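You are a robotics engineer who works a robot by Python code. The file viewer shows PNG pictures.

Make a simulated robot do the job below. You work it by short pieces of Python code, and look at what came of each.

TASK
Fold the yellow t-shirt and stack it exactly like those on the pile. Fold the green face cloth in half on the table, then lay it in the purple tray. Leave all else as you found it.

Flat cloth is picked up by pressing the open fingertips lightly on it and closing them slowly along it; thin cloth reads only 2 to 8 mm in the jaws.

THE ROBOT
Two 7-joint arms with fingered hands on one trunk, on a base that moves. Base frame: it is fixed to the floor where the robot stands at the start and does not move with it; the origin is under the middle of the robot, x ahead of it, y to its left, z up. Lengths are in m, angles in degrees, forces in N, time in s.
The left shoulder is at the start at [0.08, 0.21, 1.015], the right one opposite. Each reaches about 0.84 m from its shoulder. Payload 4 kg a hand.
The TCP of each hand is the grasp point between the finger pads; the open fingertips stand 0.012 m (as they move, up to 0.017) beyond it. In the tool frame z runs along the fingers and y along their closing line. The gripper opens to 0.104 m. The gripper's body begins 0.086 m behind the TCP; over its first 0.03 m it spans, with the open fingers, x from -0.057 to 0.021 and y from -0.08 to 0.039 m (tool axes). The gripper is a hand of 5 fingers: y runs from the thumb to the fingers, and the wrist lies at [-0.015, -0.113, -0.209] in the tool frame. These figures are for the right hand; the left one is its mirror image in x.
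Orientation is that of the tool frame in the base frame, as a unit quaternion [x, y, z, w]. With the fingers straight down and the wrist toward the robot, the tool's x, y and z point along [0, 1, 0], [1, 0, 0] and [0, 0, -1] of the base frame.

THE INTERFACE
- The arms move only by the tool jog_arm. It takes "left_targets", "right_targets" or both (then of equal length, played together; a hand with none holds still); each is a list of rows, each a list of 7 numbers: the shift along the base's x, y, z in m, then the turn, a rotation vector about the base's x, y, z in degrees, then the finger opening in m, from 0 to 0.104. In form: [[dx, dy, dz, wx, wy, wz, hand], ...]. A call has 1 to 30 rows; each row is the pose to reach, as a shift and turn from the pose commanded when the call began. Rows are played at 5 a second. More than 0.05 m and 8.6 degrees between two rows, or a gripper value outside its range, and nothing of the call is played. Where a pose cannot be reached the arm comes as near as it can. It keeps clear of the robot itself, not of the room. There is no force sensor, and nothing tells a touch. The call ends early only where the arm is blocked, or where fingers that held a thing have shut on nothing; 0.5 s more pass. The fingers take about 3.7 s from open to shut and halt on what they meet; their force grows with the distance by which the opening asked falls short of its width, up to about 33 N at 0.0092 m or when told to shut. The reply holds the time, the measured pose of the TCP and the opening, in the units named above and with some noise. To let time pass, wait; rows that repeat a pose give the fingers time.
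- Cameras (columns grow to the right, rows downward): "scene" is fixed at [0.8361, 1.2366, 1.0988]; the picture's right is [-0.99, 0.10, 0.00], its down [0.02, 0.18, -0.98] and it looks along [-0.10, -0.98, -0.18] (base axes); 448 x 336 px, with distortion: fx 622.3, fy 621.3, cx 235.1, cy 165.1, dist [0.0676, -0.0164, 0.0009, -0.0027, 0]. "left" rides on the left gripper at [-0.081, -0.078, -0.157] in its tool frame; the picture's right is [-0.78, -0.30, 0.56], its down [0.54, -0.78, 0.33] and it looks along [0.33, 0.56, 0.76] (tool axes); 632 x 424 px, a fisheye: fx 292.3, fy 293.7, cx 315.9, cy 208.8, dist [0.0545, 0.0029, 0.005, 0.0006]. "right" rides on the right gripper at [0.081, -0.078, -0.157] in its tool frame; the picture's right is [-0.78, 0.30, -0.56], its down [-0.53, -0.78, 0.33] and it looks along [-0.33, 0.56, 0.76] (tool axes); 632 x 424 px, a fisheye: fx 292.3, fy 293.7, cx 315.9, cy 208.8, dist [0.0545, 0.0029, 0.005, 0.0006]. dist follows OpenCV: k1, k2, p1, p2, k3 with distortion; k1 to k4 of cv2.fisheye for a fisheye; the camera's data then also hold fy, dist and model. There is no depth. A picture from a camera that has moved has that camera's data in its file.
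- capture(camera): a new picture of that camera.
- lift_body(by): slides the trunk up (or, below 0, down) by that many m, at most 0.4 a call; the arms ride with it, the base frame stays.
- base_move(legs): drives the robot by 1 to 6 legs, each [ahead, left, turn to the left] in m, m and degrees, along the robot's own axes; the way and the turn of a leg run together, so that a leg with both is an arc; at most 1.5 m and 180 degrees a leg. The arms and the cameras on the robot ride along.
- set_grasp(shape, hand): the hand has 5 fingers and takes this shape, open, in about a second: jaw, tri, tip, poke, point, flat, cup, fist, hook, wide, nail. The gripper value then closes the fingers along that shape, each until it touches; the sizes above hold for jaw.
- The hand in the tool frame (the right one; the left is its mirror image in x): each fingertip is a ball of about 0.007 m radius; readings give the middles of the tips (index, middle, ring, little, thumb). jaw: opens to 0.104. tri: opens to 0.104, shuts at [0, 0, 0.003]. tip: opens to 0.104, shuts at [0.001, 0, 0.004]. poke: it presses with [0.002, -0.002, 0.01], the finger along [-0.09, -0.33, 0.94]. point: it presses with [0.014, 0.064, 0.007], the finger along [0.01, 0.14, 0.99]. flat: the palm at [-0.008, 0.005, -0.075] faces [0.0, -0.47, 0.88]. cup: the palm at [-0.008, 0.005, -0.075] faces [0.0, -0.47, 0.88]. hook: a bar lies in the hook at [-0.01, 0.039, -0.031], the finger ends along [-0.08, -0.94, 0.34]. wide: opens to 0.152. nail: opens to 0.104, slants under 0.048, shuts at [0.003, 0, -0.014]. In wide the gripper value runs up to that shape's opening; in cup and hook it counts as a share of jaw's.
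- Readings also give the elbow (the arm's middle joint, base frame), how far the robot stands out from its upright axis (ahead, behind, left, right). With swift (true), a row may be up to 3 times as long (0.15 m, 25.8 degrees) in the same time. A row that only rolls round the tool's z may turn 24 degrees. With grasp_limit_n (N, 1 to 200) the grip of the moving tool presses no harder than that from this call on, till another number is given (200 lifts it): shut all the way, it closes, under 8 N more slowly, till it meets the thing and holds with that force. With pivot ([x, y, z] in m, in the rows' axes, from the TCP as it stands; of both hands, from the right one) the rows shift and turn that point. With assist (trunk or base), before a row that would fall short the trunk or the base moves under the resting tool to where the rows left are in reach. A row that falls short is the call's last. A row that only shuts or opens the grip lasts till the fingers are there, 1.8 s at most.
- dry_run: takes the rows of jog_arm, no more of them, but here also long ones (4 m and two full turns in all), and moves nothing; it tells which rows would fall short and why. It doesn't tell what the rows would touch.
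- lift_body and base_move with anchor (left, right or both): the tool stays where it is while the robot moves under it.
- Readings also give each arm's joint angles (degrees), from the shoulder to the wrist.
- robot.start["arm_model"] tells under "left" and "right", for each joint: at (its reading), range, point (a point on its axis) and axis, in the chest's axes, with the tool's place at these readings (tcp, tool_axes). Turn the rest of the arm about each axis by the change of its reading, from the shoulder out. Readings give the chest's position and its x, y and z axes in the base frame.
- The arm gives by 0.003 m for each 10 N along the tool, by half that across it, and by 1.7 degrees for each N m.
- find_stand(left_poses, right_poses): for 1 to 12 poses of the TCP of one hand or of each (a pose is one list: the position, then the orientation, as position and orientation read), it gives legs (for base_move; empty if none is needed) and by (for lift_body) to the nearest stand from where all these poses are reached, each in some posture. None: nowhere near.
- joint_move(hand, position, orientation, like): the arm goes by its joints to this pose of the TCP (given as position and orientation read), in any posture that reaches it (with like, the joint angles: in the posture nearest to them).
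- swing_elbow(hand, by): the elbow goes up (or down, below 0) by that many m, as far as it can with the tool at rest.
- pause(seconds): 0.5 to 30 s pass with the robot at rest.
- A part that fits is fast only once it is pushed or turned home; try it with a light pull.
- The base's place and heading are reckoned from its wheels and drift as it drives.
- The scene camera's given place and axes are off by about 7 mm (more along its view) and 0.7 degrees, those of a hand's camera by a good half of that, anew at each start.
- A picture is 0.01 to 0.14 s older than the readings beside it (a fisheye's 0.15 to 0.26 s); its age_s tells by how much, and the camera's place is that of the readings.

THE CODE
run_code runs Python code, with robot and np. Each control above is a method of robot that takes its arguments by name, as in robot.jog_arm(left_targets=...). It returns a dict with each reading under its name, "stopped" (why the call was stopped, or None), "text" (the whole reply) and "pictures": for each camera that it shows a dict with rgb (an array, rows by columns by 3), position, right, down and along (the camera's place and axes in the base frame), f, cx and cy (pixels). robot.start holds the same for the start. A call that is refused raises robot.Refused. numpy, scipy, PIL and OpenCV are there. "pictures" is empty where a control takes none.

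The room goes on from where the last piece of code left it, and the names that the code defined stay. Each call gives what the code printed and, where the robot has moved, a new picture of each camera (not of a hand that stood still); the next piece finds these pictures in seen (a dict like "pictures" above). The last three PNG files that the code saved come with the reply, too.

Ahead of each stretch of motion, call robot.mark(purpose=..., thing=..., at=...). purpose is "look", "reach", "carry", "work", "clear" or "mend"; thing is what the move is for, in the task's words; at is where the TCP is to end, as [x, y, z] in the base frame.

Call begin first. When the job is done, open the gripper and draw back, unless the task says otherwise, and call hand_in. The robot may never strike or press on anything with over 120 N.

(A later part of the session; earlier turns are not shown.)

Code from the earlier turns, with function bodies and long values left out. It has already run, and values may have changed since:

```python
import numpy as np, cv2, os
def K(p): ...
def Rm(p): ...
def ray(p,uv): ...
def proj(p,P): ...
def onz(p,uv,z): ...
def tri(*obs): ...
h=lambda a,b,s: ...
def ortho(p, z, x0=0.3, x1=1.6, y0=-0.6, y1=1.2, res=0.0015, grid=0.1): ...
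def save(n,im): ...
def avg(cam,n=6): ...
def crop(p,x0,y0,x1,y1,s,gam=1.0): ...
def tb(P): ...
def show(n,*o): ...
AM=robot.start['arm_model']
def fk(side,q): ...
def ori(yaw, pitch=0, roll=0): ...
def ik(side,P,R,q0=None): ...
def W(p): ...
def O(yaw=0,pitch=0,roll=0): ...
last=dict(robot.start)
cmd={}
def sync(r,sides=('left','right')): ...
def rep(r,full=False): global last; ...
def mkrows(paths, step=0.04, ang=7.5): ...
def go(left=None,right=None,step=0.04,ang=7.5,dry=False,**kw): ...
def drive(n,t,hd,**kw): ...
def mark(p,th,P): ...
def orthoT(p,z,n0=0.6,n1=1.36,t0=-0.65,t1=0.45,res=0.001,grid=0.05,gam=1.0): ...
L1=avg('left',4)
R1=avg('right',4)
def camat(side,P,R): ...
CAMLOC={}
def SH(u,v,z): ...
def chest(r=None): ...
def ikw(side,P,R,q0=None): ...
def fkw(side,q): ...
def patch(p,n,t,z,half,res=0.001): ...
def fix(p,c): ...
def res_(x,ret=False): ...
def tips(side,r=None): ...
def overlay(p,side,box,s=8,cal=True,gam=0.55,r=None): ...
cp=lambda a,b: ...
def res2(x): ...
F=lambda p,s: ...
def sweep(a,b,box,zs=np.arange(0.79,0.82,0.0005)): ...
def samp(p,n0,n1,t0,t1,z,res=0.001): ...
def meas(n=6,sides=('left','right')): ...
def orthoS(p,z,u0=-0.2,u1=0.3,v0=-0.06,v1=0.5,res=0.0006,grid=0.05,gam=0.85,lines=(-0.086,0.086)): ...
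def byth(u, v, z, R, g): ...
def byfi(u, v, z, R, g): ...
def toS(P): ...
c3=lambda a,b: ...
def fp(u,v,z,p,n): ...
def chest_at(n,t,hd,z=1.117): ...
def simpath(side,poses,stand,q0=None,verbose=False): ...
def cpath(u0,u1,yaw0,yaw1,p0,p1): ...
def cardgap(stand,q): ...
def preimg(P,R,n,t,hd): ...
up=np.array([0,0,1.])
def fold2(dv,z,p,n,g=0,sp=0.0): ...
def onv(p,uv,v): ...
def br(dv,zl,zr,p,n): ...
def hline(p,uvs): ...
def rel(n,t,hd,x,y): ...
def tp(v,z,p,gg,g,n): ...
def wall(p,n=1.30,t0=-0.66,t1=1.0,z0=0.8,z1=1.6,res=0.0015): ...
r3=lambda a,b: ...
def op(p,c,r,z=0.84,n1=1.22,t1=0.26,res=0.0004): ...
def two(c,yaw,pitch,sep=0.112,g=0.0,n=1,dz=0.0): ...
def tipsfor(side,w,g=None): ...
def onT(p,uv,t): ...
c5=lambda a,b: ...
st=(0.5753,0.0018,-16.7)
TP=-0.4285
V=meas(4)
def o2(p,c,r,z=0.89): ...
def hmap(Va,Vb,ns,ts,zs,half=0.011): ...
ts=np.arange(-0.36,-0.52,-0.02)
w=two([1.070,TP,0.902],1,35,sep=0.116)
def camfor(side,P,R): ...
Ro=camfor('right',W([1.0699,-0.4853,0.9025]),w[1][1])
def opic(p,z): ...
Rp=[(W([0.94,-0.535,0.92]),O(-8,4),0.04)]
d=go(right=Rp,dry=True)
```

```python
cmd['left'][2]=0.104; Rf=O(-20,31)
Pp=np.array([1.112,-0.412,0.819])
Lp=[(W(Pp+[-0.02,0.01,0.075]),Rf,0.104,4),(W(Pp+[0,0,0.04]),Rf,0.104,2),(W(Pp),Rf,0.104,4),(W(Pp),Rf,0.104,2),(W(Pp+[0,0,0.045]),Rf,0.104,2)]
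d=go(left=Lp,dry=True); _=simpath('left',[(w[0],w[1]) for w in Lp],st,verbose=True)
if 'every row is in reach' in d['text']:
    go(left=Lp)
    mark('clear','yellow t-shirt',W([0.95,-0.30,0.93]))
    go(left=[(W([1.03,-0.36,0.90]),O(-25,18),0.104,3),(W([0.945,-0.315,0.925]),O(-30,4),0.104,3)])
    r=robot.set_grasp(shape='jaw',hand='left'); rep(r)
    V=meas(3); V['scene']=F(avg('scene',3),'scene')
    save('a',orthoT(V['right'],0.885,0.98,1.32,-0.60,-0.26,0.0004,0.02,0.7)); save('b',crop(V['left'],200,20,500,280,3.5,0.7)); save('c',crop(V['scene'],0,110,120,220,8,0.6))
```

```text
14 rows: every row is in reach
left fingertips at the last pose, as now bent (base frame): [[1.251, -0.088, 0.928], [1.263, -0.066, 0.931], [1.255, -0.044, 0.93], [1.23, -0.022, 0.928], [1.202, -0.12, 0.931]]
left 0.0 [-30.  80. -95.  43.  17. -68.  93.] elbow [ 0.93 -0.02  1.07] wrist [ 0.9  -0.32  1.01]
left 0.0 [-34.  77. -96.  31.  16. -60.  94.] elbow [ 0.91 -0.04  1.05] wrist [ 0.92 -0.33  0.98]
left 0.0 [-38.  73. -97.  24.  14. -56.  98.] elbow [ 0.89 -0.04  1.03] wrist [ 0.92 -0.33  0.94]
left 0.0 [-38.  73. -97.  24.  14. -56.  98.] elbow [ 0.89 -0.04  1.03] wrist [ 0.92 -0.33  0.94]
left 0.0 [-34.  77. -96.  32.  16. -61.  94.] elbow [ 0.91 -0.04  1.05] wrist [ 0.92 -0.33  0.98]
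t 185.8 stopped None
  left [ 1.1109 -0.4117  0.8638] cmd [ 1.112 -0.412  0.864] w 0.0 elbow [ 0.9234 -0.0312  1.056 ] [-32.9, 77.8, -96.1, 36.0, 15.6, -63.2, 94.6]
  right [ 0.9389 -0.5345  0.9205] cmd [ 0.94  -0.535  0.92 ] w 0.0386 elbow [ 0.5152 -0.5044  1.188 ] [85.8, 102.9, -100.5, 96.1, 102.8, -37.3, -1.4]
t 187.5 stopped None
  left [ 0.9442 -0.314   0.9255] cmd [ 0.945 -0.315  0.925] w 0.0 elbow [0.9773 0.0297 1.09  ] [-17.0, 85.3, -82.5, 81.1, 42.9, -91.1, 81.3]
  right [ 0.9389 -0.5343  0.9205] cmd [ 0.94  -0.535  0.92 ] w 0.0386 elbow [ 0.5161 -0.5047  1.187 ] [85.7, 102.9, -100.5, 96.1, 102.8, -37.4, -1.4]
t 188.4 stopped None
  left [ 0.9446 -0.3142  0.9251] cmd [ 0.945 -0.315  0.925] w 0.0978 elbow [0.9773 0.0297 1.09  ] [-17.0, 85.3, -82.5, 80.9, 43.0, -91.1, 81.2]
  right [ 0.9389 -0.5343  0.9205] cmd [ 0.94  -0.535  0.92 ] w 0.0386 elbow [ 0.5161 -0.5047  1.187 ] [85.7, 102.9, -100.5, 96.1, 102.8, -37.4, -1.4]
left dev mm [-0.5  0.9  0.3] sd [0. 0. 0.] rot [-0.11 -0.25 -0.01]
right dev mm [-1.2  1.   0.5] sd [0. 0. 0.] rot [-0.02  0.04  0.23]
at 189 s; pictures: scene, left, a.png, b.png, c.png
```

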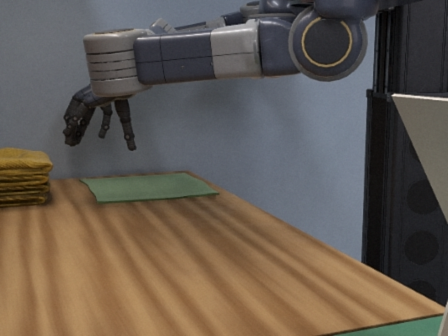

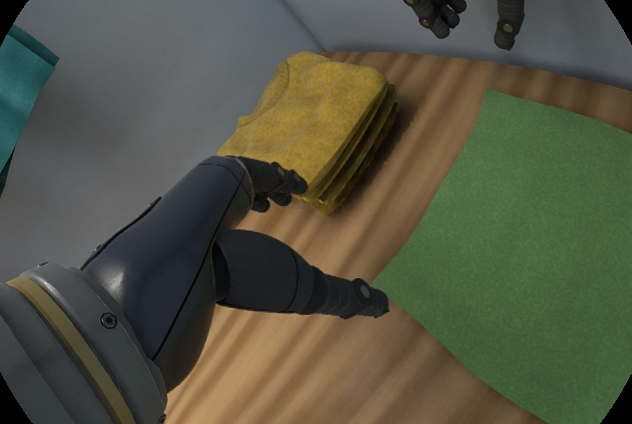

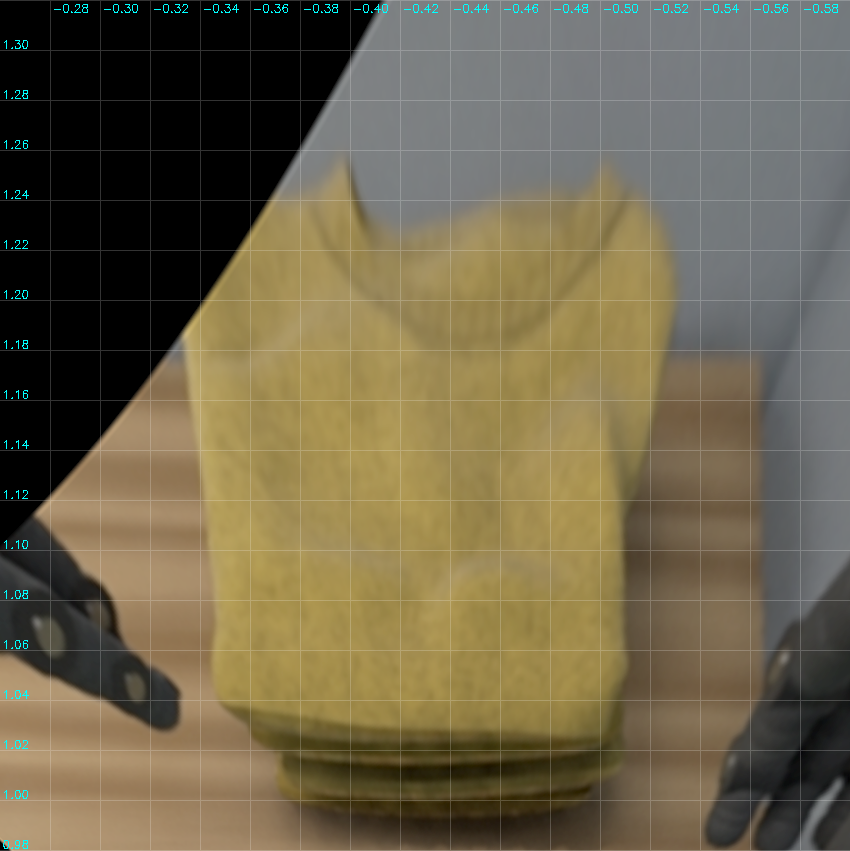

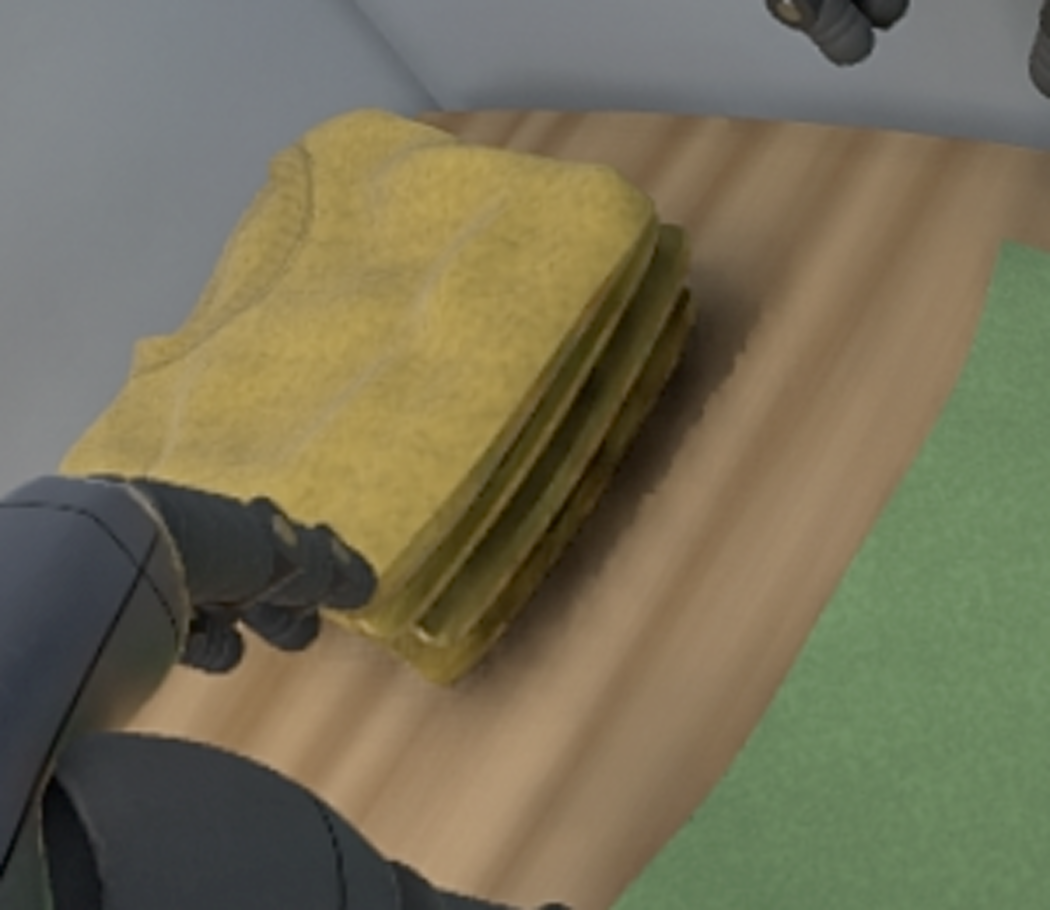

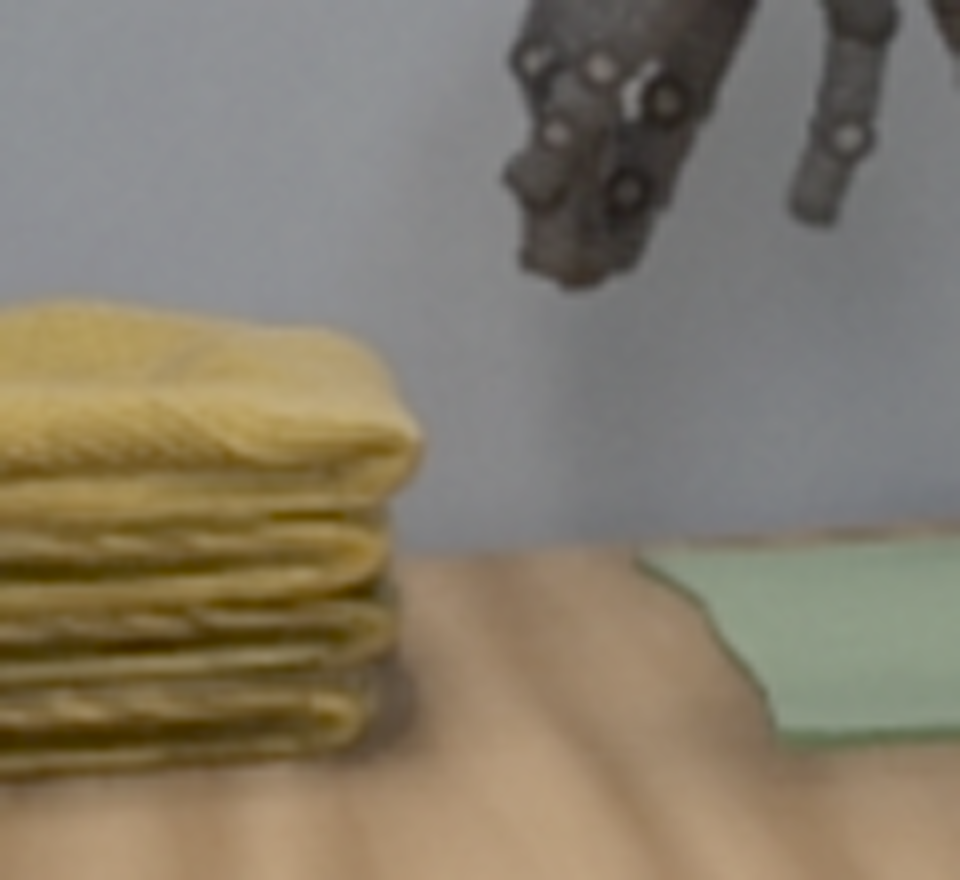

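```python
import time, inspect
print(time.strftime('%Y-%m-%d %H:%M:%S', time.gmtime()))
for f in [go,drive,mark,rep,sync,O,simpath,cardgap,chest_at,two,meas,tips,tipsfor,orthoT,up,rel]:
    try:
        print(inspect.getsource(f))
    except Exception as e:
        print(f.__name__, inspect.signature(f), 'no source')
print(st, cmd)
print(last['text'])
for c in ['scene','left','right']:
    p=robot.capture(camera=c)['pictures'][c]
    save('now_'+c,p['rgb'])
```

```text
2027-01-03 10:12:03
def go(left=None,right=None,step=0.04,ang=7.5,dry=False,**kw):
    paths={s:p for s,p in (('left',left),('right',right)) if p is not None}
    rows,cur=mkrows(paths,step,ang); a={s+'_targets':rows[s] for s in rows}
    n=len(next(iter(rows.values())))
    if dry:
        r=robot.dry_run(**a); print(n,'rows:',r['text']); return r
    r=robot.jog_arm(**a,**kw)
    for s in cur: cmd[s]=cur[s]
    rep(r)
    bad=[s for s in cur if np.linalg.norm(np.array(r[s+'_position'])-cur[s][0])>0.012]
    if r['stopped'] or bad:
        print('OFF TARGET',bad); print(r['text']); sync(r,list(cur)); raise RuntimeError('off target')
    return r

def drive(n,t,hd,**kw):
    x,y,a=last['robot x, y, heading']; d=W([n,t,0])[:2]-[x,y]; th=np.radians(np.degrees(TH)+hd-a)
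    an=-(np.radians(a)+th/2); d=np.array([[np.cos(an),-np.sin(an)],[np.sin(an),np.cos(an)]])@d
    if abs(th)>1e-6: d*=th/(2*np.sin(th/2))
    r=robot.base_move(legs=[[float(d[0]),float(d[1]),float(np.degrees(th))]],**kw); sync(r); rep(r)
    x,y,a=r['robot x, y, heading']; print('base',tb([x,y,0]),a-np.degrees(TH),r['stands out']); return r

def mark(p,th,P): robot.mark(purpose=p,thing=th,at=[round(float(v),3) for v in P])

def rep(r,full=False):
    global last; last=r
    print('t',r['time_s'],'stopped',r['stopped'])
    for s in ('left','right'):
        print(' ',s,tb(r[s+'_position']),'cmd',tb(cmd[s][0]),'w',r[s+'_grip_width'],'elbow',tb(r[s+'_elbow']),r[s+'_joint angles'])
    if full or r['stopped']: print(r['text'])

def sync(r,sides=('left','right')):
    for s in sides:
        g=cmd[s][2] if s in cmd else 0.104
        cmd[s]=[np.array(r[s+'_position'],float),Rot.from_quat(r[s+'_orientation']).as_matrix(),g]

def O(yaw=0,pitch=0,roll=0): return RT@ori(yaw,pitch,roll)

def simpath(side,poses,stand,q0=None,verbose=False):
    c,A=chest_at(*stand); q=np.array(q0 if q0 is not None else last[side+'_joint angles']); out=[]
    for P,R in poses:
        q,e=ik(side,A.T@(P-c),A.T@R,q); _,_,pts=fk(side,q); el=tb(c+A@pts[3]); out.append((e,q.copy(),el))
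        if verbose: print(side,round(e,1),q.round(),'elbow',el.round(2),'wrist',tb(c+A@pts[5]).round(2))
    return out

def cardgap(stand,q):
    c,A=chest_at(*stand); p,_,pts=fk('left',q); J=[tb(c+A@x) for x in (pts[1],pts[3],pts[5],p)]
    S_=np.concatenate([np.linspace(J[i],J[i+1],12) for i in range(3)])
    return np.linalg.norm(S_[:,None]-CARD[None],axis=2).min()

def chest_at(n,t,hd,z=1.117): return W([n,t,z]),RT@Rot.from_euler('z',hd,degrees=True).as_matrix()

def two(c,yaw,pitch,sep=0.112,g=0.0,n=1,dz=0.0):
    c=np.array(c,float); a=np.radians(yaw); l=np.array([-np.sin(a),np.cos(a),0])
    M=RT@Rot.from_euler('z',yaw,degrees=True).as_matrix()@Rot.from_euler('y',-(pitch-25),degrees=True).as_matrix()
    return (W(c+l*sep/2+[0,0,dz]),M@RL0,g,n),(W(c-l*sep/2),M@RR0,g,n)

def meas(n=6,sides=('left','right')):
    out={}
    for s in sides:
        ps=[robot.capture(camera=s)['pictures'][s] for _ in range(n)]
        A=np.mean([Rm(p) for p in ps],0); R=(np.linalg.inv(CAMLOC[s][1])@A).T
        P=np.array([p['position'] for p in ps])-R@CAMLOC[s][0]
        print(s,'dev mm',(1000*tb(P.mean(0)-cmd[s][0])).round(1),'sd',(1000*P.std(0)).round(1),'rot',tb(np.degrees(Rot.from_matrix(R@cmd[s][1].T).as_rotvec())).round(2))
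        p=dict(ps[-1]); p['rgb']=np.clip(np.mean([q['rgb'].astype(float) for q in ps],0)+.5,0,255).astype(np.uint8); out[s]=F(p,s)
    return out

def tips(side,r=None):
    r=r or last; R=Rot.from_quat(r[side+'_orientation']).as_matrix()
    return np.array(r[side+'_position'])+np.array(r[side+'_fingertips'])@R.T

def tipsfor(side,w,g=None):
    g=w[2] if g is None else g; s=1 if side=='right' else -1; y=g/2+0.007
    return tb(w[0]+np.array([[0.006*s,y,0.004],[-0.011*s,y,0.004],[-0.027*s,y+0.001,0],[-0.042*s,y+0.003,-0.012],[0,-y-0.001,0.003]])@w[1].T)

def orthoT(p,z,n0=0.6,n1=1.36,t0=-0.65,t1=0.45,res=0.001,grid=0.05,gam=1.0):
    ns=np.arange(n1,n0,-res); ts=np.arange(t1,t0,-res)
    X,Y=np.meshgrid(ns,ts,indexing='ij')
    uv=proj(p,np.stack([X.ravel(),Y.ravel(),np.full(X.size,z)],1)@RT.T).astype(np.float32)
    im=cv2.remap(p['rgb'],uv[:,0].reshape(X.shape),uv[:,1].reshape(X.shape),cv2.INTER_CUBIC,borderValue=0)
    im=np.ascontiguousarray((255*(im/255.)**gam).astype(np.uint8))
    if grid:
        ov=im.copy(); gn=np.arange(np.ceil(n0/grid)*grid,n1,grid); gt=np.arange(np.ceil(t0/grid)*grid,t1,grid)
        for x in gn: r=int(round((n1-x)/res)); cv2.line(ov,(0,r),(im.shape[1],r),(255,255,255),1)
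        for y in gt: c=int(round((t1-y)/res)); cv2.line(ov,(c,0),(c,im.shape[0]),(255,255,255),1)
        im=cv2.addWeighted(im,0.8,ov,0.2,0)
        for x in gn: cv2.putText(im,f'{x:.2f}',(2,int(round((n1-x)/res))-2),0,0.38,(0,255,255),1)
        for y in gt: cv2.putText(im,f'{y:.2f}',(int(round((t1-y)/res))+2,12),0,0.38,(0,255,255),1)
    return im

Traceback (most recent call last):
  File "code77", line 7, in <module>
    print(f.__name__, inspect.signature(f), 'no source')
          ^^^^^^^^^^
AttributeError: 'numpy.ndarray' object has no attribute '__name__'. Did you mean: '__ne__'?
at 189 s; pictures: none, as the robot has not moved
```

```python
print(st); print({s:(tb(cmd[s][0]),cmd[s][2]) for s in cmd})
print(last['text'])
for c in ['scene','left','right']:
    p=robot.capture(camera=c)['pictures'][c]
    save('now_'+c,p['rgb'])
```

```text
(0.5753, 0.0018, -16.7)
{'left': (array([ 0.945, -0.315,  0.925]), 0.104), 'right': (array([ 0.94 , -0.535,  0.92 ]), 0.04)}
time_s: 188.4
left_position: [0.9951, -0.0278, 0.9251]
left_orientation: [0.783, 0.621, 0.023, 0.029]
left_grip_width: 0.0978
left_shape: jaw
left_fingertips: [[-0.0061, 0.0599, 0.0015], [0.0108, 0.0615, 0.0043], [0.0283, 0.0637, -0.003], [0.0442, 0.0616, -0.0227], [-0.0087, -0.0518, 0.0042]]
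left_joint angles: [-17.0, 85.3, -82.5, 80.9, 43.0, -91.1, 81.2]
left_elbow: [0.927, 0.3109, 1.09]
right_position: [1.0533, -0.2401, 0.9205]
right_orientation: [0.649, 0.76, 0.027, 0.023]
right_grip_width: 0.0386
right_shape: jaw
right_fingertips: [[0.0056, 0.0274, 0.0044], [-0.0113, 0.027, 0.0036], [-0.0282, 0.0268, -0.0008], [-0.0418, 0.0305, -0.0125], [-0.0007, -0.0282, 0.0032]]
right_joint angles: [85.7, 102.9, -100.5, 96.1, 102.8, -37.4, -1.4]
right_elbow: [0.64, -0.334, 1.187]
trunk travel left (down, up): [-0.493, 0.347]
robot x, y, heading: [0.5503, 0.1681, 0.0]
stands out: [0.56, 0.27, 0.29, 0.56]
chest position: [0.5588, 0.1664, 1.1167]
chest axes: [[1.0, 0.0025, -0.0023], [-0.0025, 1.0, 0.0019], [0.0024, -0.0019, 1.0]]
at 189 s; pictures: now_scene.png, now_left.png, now_right.png
```

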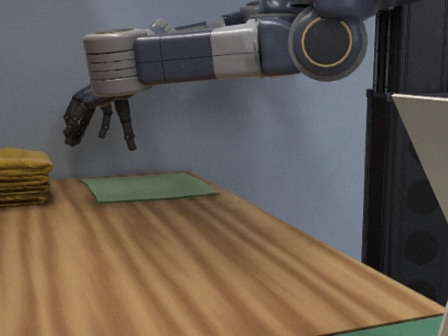

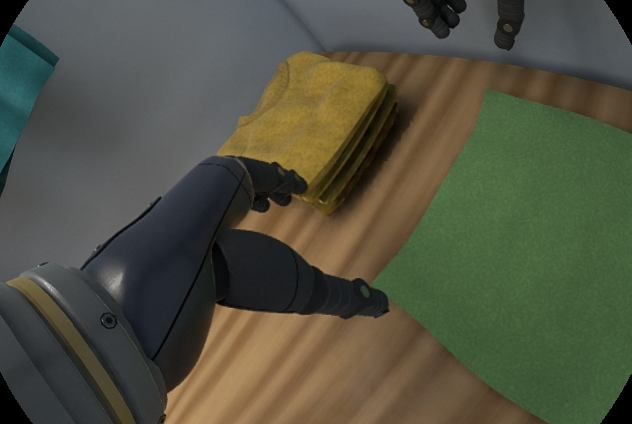

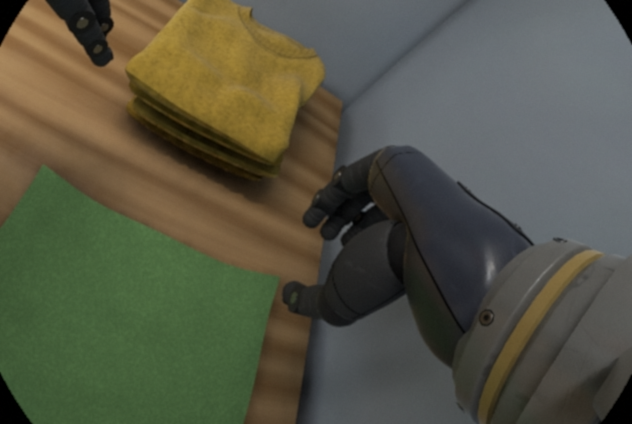

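```python
print(np.array(AM['left']['range']).tolist(), np.array(AM['right']['range']).tolist())
def seqs(yl,yr,pe=15):
    out={}
    for s,y,t in (('left',yl,-0.333),('right',yr,-0.546)):
        out[s]=[(W([0.93,t,0.87]),O(y,3)),(W([0.93,t,0.812]),O(y,3)),(W([0.89,t,0.86]),O(y,5)),(W([0.82,t,0.88]),O(y,pe*.6)),(W([0.77,t,0.86]),O(y,pe)),(W([0.742,t,0.822]),O(y,pe)),
                (W([0.73,t,0.825]),O(y,-4)),(W([0.67,t,0.822]),O(y,-6)),(W([0.74,t,0.87]),O(y,0)),(W([0.815,t,0.814]),O(y,2))]
    return out
def margin(s,q):
    rg=np.array(AM[s]['range']); return np.minimum(q-rg[:,0],rg[:,1]-q).min()
def anch(s,stand,k=4):
    q=np.array(last[s+'_joint angles'])
    for a in np.linspace(0,1,k+1)[1:]:
        sx=np.array(st)+a*(np.array(stand[:3])-np.array(st))
        q=simpath(s,[(cmd[s][0],cmd[s][1])],tuple(sx),q)[0][1]
    return q
res=[]
t0=time.time()
for n in (0.30,0.36,0.42):
  for t in (-0.12,-0.05,0.02):
    for hd in (-35,-25,-15):
        stand=(n,t,hd); S=seqs(-22,-15); row=[]
        for s in ('left','right'):
            o=simpath(s,S[s],stand,anch(s,stand))
            row+= [max(x[0] for x in o),min(margin(s,x[1]) for x in o),min(x[2][1] for x in o),min(x[2][2] for x in o)]
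        print(stand,np.round(row,2))
print(time.time()-t0)
```

```text
[[-107.0, 107.0], [-66.0, 124.0], [-147.0, 147.0], [2.0, 147.0], [-164.0, 164.0], [-115.0, 115.0], [-172.0, 172.0]] [[-107.0, 107.0], [-66.0, 124.0], [-147.0, 147.0], [2.0, 147.0], [-164.0, 164.0], [-115.0, 115.0], [-172.0, 172.0]]
(0.3, -0.12, -35) [ 0.   13.04 -0.04  0.98  4.44  3.   -0.63  1.07]
(0.3, -0.12, -25) [ 0.   17.7  -0.02  1.    0.   25.14 -0.64  1.09]
(0.3, -0.12, -15) [ 0.   22.51 -0.01  1.01  0.   23.45 -0.64  1.09]
(0.3, -0.05, -35) [ 0.   17.28 -0.03  1.   23.63  3.   -0.57  1.07]
(0.3, -0.05, -25) [ 0.   22.16 -0.01  1.01  0.   10.73 -0.58  1.08]
(0.3, -0.05, -15) [ 0.   26.67 -0.    1.02  0.   24.87 -0.58  1.08]
(0.3, 0.02, -35) [ 0.   22.93 -0.01  1.02 47.97  3.   -0.49  1.06]
(0.3, 0.02, -25) [ 0.   16.94 -0.    1.03 20.24  3.   -0.51  1.07]
(0.3, 0.02, -15) [18.66  3.   -0.01  1.05  0.   10.04 -0.5   1.07]
(0.36, -0.12, -35) [ 0.    5.69 -0.07  0.97  0.   25.11 -0.64  1.08]
(0.36, -0.12, -25) [ 0.   10.93 -0.05  0.99  0.   23.63 -0.65  1.08]
(0.36, -0.12, -15) [ 0.   16.11 -0.03  1.    0.   22.79 -0.64  1.08]
(0.36, -0.05, -35) [ 0.   11.24 -0.06  1.    0.   23.68 -0.57  1.08]
(0.36, -0.05, -25) [ 0.   16.37 -0.04  1.01  0.   24.65 -0.58  1.08]
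(0.36, -0.05, -15) [ 0.   21.45 -0.02  1.02  0.   18.61 -0.57  1.09]
(0.36, 0.02, -35) [ 0.   17.72 -0.04  1.02  9.68  3.   -0.5   1.07]
(0.36, 0.02, -25) [ 0.   22.97 -0.02  1.03  0.   24.02 -0.51  1.08]
(0.36, 0.02, -15) [ 0.   15.43 -0.    1.04  0.   19.39 -0.5   1.1 ]
(0.42, -0.12, -35) [ 0.    3.   -0.13  1.01  0.   24.15 -0.64  1.08]
(0.42, -0.12, -25) [ 0.    4.44 -0.09  0.98  0.   23.55 -0.64  1.08]
(0.42, -0.12, -15) [ 0.    9.86 -0.07  1.    0.    9.15 -0.65  1.08]
(0.42, -0.05, -35) [ 0.    5.67 -0.09  0.99  0.   24.71 -0.57  1.08]
(0.42, -0.05, -25) [ 0.   11.07 -0.07  1.01  0.   23.3  -0.57  1.09]
(0.42, -0.05, -15) [ 0.   16.16 -0.05  1.02  0.    6.94 -0.57  1.1 ]
(0.42, 0.02, -35) [ 0.   12.67 -0.06  1.02  0.   28.41 -0.5   1.09]
(0.42, 0.02, -25) [ 0.   18.29 -0.04  1.03  0.   25.84 -0.51  1.1 ]
(0.42, 0.02, -15) [ 0.   23.54 -0.02  1.04  0.    9.67 -0.5   1.12]
20.174774646759033
at 189 s; pictures: none, as the robot has not moved
```

```python
mark('reach','green face cloth',cmd['right'][0])
r=drive(0.395,0.02,-24,anchor='both')
print(r['text'])
```

```text
t 193.0 stopped None
  left [ 0.9421 -0.3161  0.9253] cmd [ 0.9421 -0.3161  0.9253] w 0.0975 elbow [0.8337 0.0627 1.087 ] [-2.3, 84.9, -79.0, 60.7, 45.6, -73.8, 58.6]
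  right [ 0.9375 -0.5355  0.9201] cmd [ 0.9375 -0.5355  0.9201] w 0.0386 elbow [ 0.5088 -0.4806  1.146 ] [38.4, 94.9, -99.3, 49.7, 104.6, -44.9, -7.4]
base [0.3952 0.0191 0.    ] -24.1 [0.78, 0.27, 0.28, 0.48]
time_s: 193.0
left_position: [0.9933, -0.0303, 0.9253]
left_orientation: [0.784, 0.619, 0.022, 0.029]
left_grip_width: 0.0975
left_shape: jaw
left_fingertips: [[-0.0063, 0.0588, 0.003], [0.0109, 0.0588, 0.0043], [0.0281, 0.0603, 0.0], [0.0428, 0.0582, -0.0202], [0.0, -0.0592, 0.0026]]
left_joint angles: [-2.3, 84.9, -79.0, 60.7, 45.6, -73.8, 58.6]
left_elbow: [0.78, 0.301, 1.087]
right_position: [1.0523, -0.2417, 0.9201]
right_orientation: [0.65, 0.759, 0.03, 0.023]
right_grip_width: 0.0386
right_shape: jaw
right_fingertips: [[0.0056, 0.0274, 0.0044], [-0.0113, 0.027, 0.0036], [-0.0282, 0.0268, -0.0008], [-0.0418, 0.0305, -0.0125], [-0.0007, -0.0282, 0.0032]]
right_joint angles: [38.4, 94.9, -99.3, 49.7, 104.6, -44.9, -7.4]
right_elbow: [0.626, -0.313, 1.146]
trunk travel left (down, up): [-0.493, 0.347]
robot x, y, heading: [0.3728, 0.1325, -7.3]
stands out: [0.78, 0.27, 0.28, 0.48]
chest position: [0.3809, 0.1296, 1.1177]
chest axes: [[0.9924, -0.1226, -0.0035], [0.1226, 0.9924, 0.0011], [0.0033, -0.0015, 1.0]]
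at 193 s; pictures: scene
```

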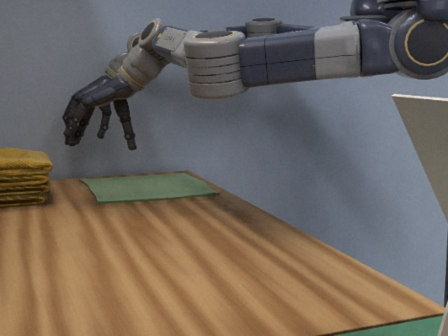

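```python
st=(0.3952,0.0191,-24.1)
m=meas(5)
a=orthoT(m['left'],0.804,0.62,1.06,-0.66,-0.22,0.0007,0.05,0.8); b=orthoT(m['right'],0.804,0.62,1.06,-0.66,-0.22,0.0007,0.05,0.8)
save('o',np.hstack([a,b]))
def greenmask(im):
    f=cv2.GaussianBlur(im,(0,0),1).astype(float); return (f[...,1]>f[...,0]*1.12)&(f[...,1]>f[...,2]*1.2)&(f[...,1]>25)
def edges(p,z=0.804,n0=0.62,n1=1.06,t0=-0.66,t1=-0.22,res=0.001,ts=None,ns=None):
    im=orthoT(p,z,n0,n1,t0,t1,res,0); M=greenmask(im)
    k,lab,stt,_=cv2.connectedComponentsWithStats(M.astype(np.uint8)); M=lab==1+np.argmax(stt[1:,4])
    for t in ts:
        c=np.where(M[:,int(round((t1-t)/res))])[0]
        if len(c): print(f'  t {t:.3f}: n {n1-c.max()*res:.3f}..{n1-c.min()*res:.3f}')
    for n in ns:
        c=np.where(M[int(round((n1-n)/res))])[0]
        if len(c): print(f'  n {n:.3f}: t {t1-c.max()*res:.3f}..{t1-c.min()*res:.3f}')
for s in m:
    print(s); edges(m[s],ts=[-0.32,-0.335,-0.35,-0.44,-0.53,-0.545,-0.56],ns=[0.945,0.9,0.83,0.75,0.71])
```

```text
left dev mm [0.1 0.  0. ] sd [0. 0. 0.] rot [-0.    0.03 -0.06]
right dev mm [-0.2  0.  -0.2] sd [0. 0. 0.] rot [-0.04  0.08 -0.09]
left
  t -0.320: n 0.729..0.959
  t -0.335: n 0.721..0.957
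  t -0.350: n 0.721..0.954
  t -0.440: n 0.757..0.951
  t -0.530: n 0.785..0.950
  t -0.545: n 0.788..0.953
  t -0.560: n 0.791..0.956
  n 0.945: t -0.569..-0.310
  n 0.900: t -0.565..-0.309
  n 0.830: t -0.565..-0.301
  n 0.750: t -0.425..-0.307
right
  t -0.320: n 0.873..0.957
  t -0.335: n 0.846..0.955
  t -0.350: n 0.813..0.953
  t -0.440: n 0.781..0.950
  t -0.530: n 0.803..0.950
  t -0.545: n 0.805..0.952
  t -0.560: n 0.807..0.955
  n 0.945: t -0.567..-0.308
  n 0.900: t -0.564..-0.307
  n 0.830: t -0.564..-0.343
at 200 s; pictures: o.png
```

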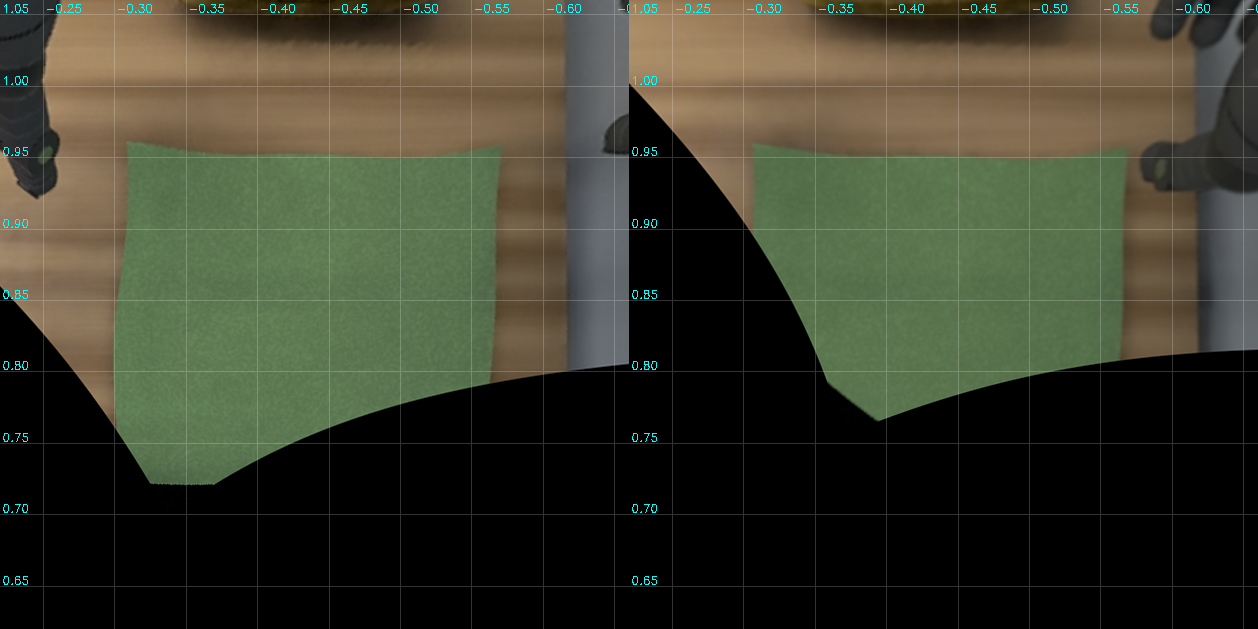

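```python
YL,YR=-16,-14
def ydir(y): a=np.radians(y); return np.array([np.cos(a),np.sin(a),0])
PL=np.array([0.922,-0.333,0.811]); PR=np.array([0.922,-0.540,0.811])
def pinchpath(P,y,pitch=3,g=0.038,sh=0.019,pre=0.03):
    R=O(y,pitch)
    return [(W(P+[0,0,pre]),R,g,5),(W(P+[0,0,0.008]),R,g,2),(W(P),R,g,2),(W(P-sh*ydir(y)),R,0.0,10),(W(P-sh*ydir(y)),R,0.0,2)]
pl=pinchpath(PL,YL); pr=pinchpath(PR,YR)
pl[0]=pl[0][:3]+(9,); 
print(tipsfor('left',pl[2]).round(4)); print(tipsfor('right',pr[2]).round(4))
go(left=pl,right=pr,dry=True)
CL=PL-0.019*ydir(YL); CR=PR-0.019*ydir(YR)
arc=[(0.898,0.835,3),(0.878,0.862,4),(0.845,0.878,6),(0.805,0.878,9),(0.768,0.862,12),(0.746,0.842,14),(0.738,0.824,15)]
al=[(W([n,CL[1],z]),O(YL,p),0.0,2) for n,z,p in arc]; ar=[(W([n,CR[1],z]),O(YR,p),0.0,2) for n,z,p in arc]
go(left=[pl[2][:3]]+al,right=[pr[2][:3]]+ar,dry=True)
for s,p in (('left',pl+al),('right',pr+ar)): simpath(s,[(w[0],w[1]) for w in p[2:3]+p[5::2]],st,verbose=True)
```

```text
[[ 0.9455 -0.346   0.8084]
 [ 0.9502 -0.3296  0.8084]
 [ 0.9554 -0.3145  0.8124]
 [ 0.9608 -0.3004  0.8245]
 [ 0.8962 -0.3256  0.8066]]
[[ 0.9488 -0.5405  0.8084]
 [ 0.9447 -0.557   0.8084]
 [ 0.9416 -0.5727  0.8124]
 [ 0.9393 -0.5876  0.8245]
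 [ 0.896  -0.5335  0.8066]]
25 rows: every row is in reach
left fingertips at the last pose, as now bent (base frame): [[1.019, -0.058, 0.811], [1.019, -0.041, 0.81], [1.019, -0.024, 0.814], [1.016, -0.009, 0.834], [0.901, -0.054, 0.806]]
right fingertips at the last pose, as now bent (base frame): [[1.046, -0.244, 0.808], [1.047, -0.261, 0.808], [1.048, -0.278, 0.812], [1.051, -0.292, 0.824], [0.992, -0.254, 0.806]]
17 rows: every row is in reach
left fingertips at the last pose, as now bent (base frame): [[0.859, -0.106, 0.837], [0.859, -0.089, 0.836], [0.859, -0.072, 0.84], [0.851, -0.057, 0.859], [0.745, -0.102, 0.807]]
right fingertips at the last pose, as now bent (base frame): [[0.888, -0.292, 0.827], [0.889, -0.309, 0.827], [0.889, -0.326, 0.831], [0.889, -0.34, 0.843], [0.835, -0.301, 0.814]]
left 0.0 [-14.  75. -84.  46.  37. -71.  76.] elbow [0.79 0.01 1.04] wrist [ 0.81 -0.28  1.01]
left 0.0 [-12.  77. -84.  53.  37. -77.  79.] elbow [0.8  0.02 1.05] wrist [ 0.78 -0.28  1.04]
left 0.0 [-13.  80. -84.  65.  36. -88.  86.] elbow [0.8  0.01 1.06] wrist [ 0.72 -0.28  1.07]
left 0.0 [-20.  77. -88.  73.  29. -97.  99.] elbow [ 0.78 -0.01  1.05] wrist [ 0.62 -0.27  1.04]
left 0.0 [-24.  73. -92.  72.  24. -97. 105.] elbow [ 0.76 -0.02  1.03] wrist [ 0.58 -0.27  1.  ]
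right 0.0 [  36.   85. -107.   46.   98.  -35.    0.] elbow [ 0.51 -0.47  1.1 ] wrist [ 0.8  -0.52  1.01]
right 0.0 [  41.   89. -108.   56.   96.  -35.    6.] elbow [ 0.49 -0.49  1.12] wrist [ 0.77 -0.52  1.04]
right 0.0 [  54.   96. -108.   74.   93.  -32.   12.] elbow [ 0.42 -0.5   1.16] wrist [ 0.71 -0.52  1.07]
right 0.0 [  71.   94. -110.   91.   79.  -22.   19.] elbow [ 0.33 -0.5   1.15] wrist [ 0.61 -0.51  1.04]
right 0.0 [  79.   86. -112.   94.   67.  -18.   20.] elbow [ 0.29 -0.49  1.1 ] wrist [ 0.58 -0.51  1.  ]
at 203 s; pictures: scene
```

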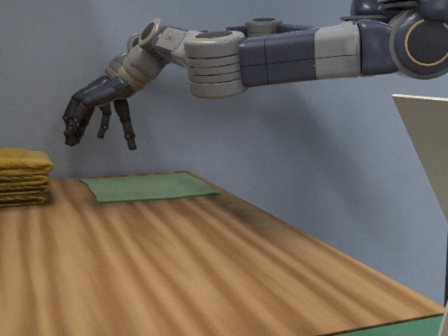

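```python
pl=pinchpath(PL,YL,2.5); pr=pinchpath(PR,YR,2.5); pl[0]=pl[0][:3]+(11,)
mark('reach','green face cloth',pr[-1][0])
r=go(left=pl,right=pr,grasp_limit_n=14)
ok=all(0.0015<r[s+'_grip_width']<0.014 for s in ('left','right')); print(ok)
if ok:
    mark('work','green face cloth',ar[-1][0])
    r=go(left=al[:3],right=ar[:3])
```

```text
t 209.4 stopped None
  left [ 0.9046 -0.328   0.8134] cmd [ 0.9037 -0.3278  0.811 ] w 0.0118 elbow [0.8026 0.022  1.04  ] [-12.2, 75.1, -85.1, 53.2, 35.6, -75.3, 80.5]
  right [ 0.9043 -0.5346  0.8129] cmd [ 0.9036 -0.5354  0.811 ] w 0.0129 elbow [ 0.4951 -0.4879  1.111 ] [41.6, 87.3, -109.0, 56.5, 93.2, -33.2, 7.9]
True
t 211.7 stopped None
  left [ 0.8446 -0.328   0.8792] cmd [ 0.845  -0.3278  0.878 ] w 0.0112 elbow [0.8044 0.0141 1.066 ] [-13.3, 80.4, -84.2, 66.7, 35.9, -89.0, 87.1]
  right [ 0.8451 -0.5349  0.8781] cmd [ 0.845  -0.5354  0.878 ] w 0.0118 elbow [ 0.4218 -0.5024  1.166 ] [55.8, 98.0, -109.1, 76.5, 92.4, -31.4, 14.7]
at 212 s; pictures: scene, right, left
```

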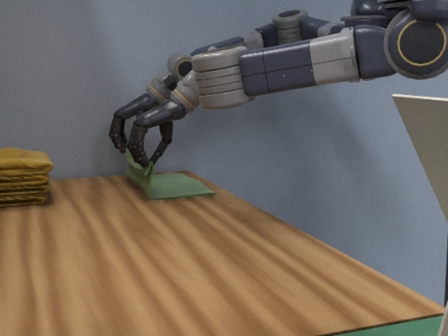

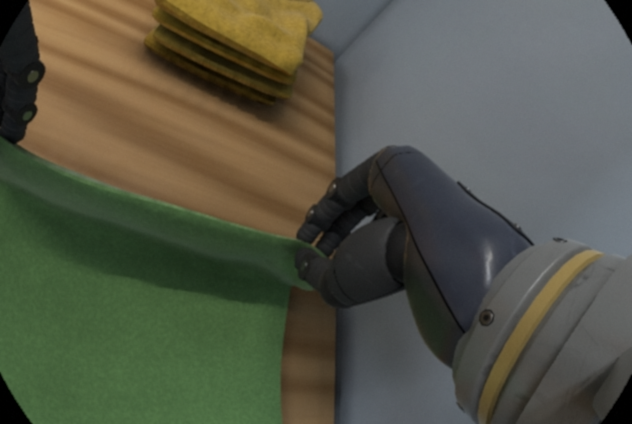

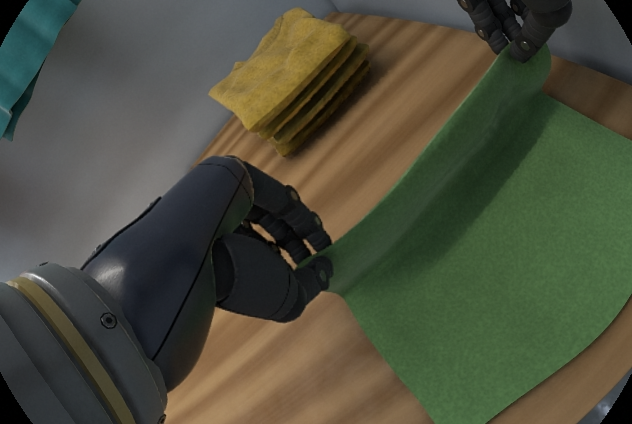

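```python
pL=F(seen['left'],'left'); pR=F(seen['right'],'right'); pS=F(seen['scene'],'scene')
a=orthoT(pL,0.806,0.62,1.0,-0.66,-0.22,0.0007,0.05,0.8); b=orthoT(pR,0.806,0.62,1.0,-0.66,-0.22,0.0007,0.05,0.8)
save('o',np.hstack([a,b])); save('s',crop(pS,90,120,250,215,6,0.7))
save('c',np.hstack([crop(pL,230,190,430,340,3,0.6),crop(pR,220,180,420,330,3,0.6)]))
for p in (pL,pR): edges(p,z=0.806,ts=[-0.32,-0.35,-0.40,-0.44,-0.48,-0.53,-0.56],ns=[0.8,0.75,0.71])
```

```text
t -0.320: n 0.715..0.905
  t -0.350: n 0.705..0.898
  t -0.400: n 0.699..0.897
  t -0.440: n 0.696..0.900
  t -0.480: n 0.710..0.903
  t -0.530: n 0.740..0.905
  t -0.560: n 0.755..0.907
  n 0.800: t -0.561..-0.304
  n 0.750: t -0.550..-0.307
  n 0.710: t -0.480..-0.326
  t -0.320: n 0.829..0.880
  t -0.350: n 0.762..0.879
  t -0.400: n 0.708..0.880
  t -0.440: n 0.716..0.883
  t -0.480: n 0.722..0.885
  t -0.530: n 0.725..0.887
  t -0.560: n 0.725..0.890
  n 0.800: t -0.559..-0.335
  n 0.750: t -0.559..-0.354
  n 0.710: t -0.409..-0.381
at 212 s; pictures: o.png, s.png, c.png
```

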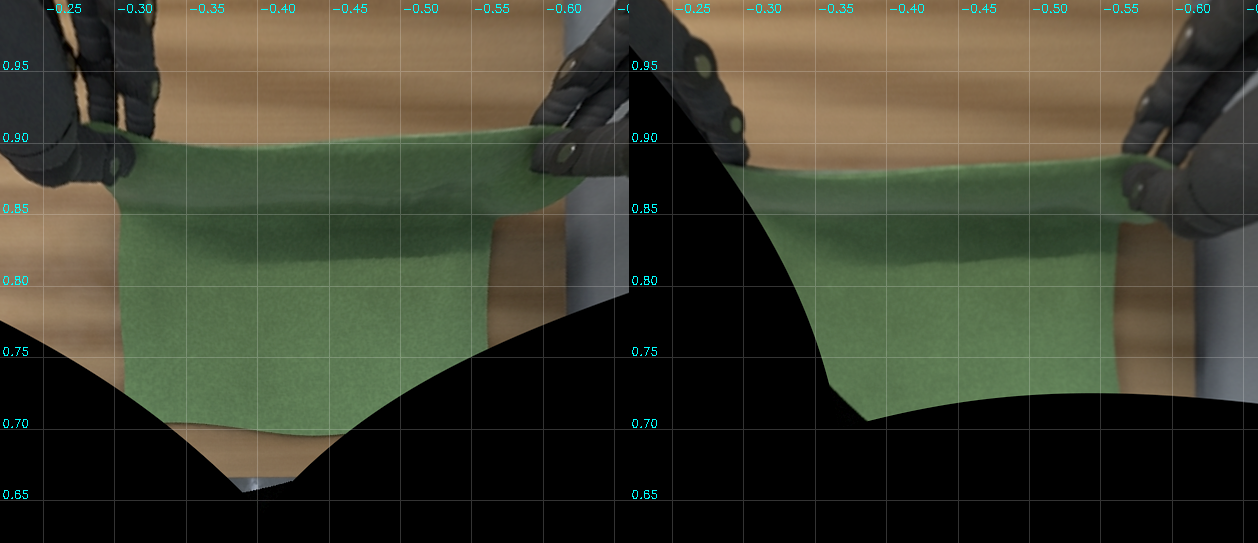

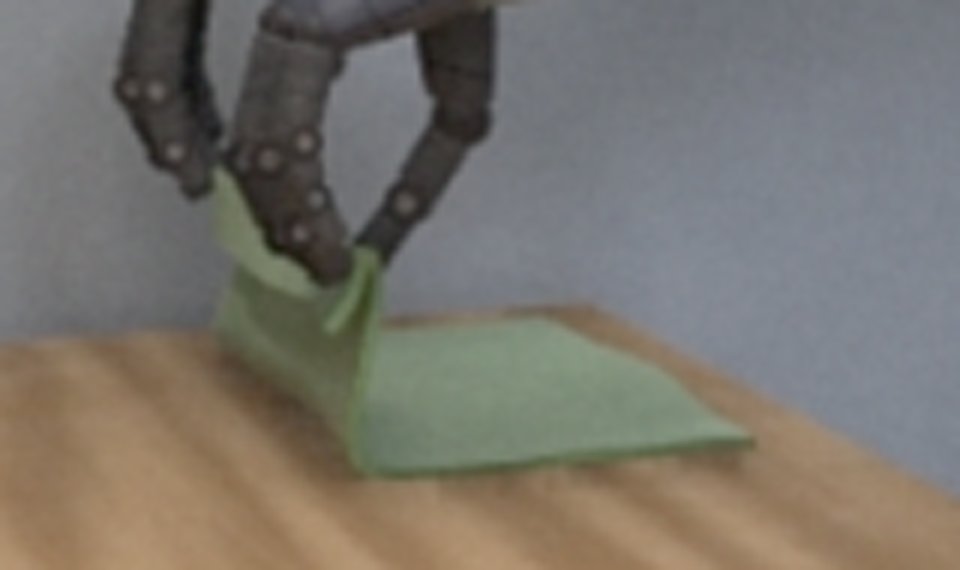

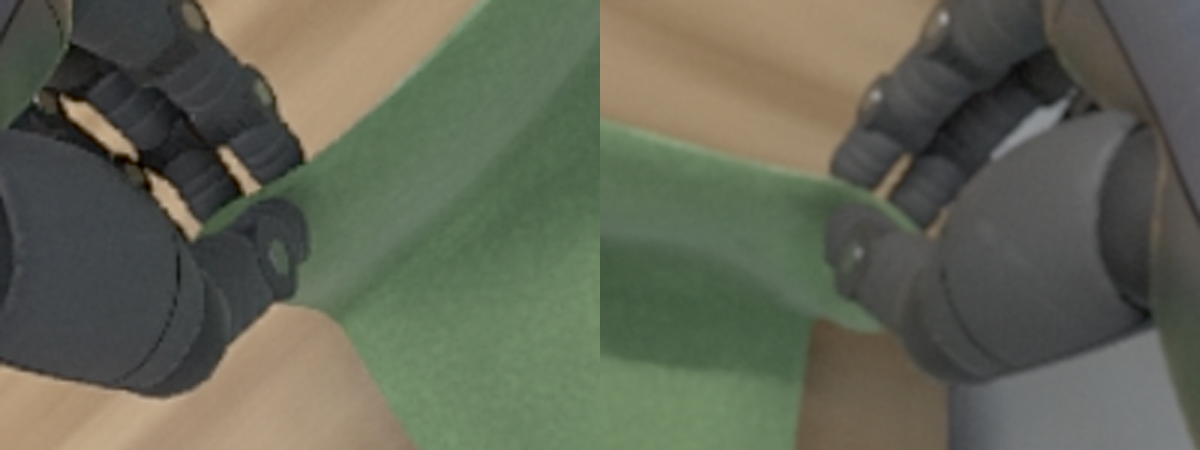

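```python
arc=[(0.805,0.884,9),(0.768,0.872,12),(0.746,0.851,15),(0.733,0.829,17)]
al=[(W([n,CL[1]+0.002,z]),O(YL,p),0.0,2) for n,z,p in arc]; ar=[(W([n,CR[1]+0.002,z]),O(YR,p),0.0,2) for n,z,p in arc]
mark('work','green face cloth',ar[-1][0])
r=go(left=al,right=ar)
```

```text
t 213.9 stopped None
  left [ 0.7323 -0.3259  0.8295] cmd [ 0.733  -0.3258  0.829 ] w 0.0112 elbow [ 0.7588 -0.0296  1.033 ] [-25.6, 73.3, -93.5, 74.0, 23.6, -100.5, 107.9]
  right [ 0.7329 -0.5333  0.8293] cmd [ 0.733  -0.5334  0.829 ] w 0.0118 elbow [ 0.2854 -0.4904  1.112 ] [82.4, 87.3, -113.4, 97.6, 59.6, -14.6, 27.8]
at 214 s; pictures: scene, right, left
```

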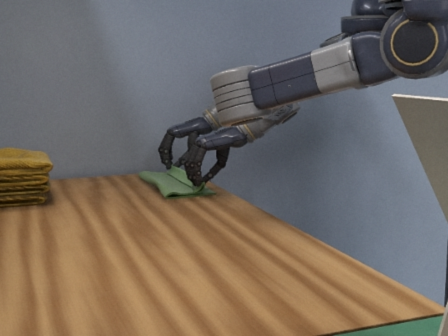

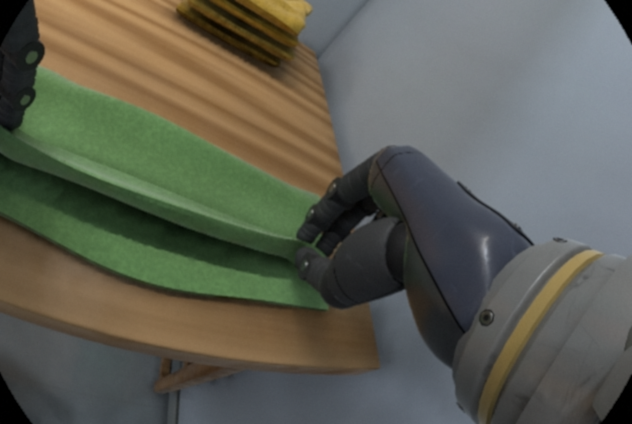

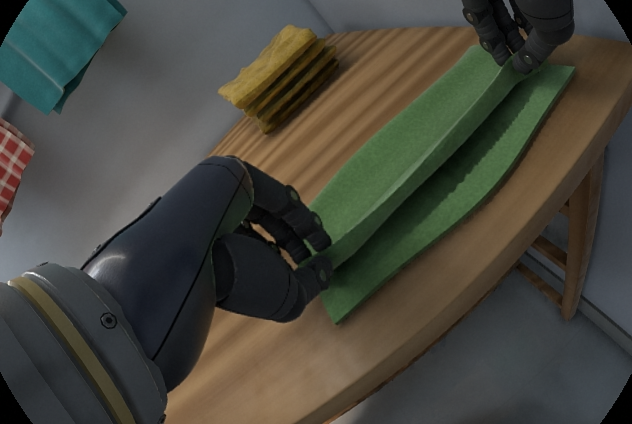

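```python
pL=F(seen['left'],'left'); pR=F(seen['right'],'right'); pS=F(seen['scene'],'scene')
a=orthoT(pL,0.806,0.62,0.92,-0.66,-0.22,0.0007,0.05,0.8); b=orthoT(pR,0.806,0.62,0.92,-0.66,-0.22,0.0007,0.05,0.8)
save('o',np.hstack([a,b])); save('s',crop(pS,120,135,240,210,8,0.7))
save('c',np.vstack([crop(pL,280,20,600,340,2.5,0.7),crop(pR,0,50,320,330,2.5,0.7)]))
```

```text
at 214 s; pictures: o.png, s.png, c.png
```

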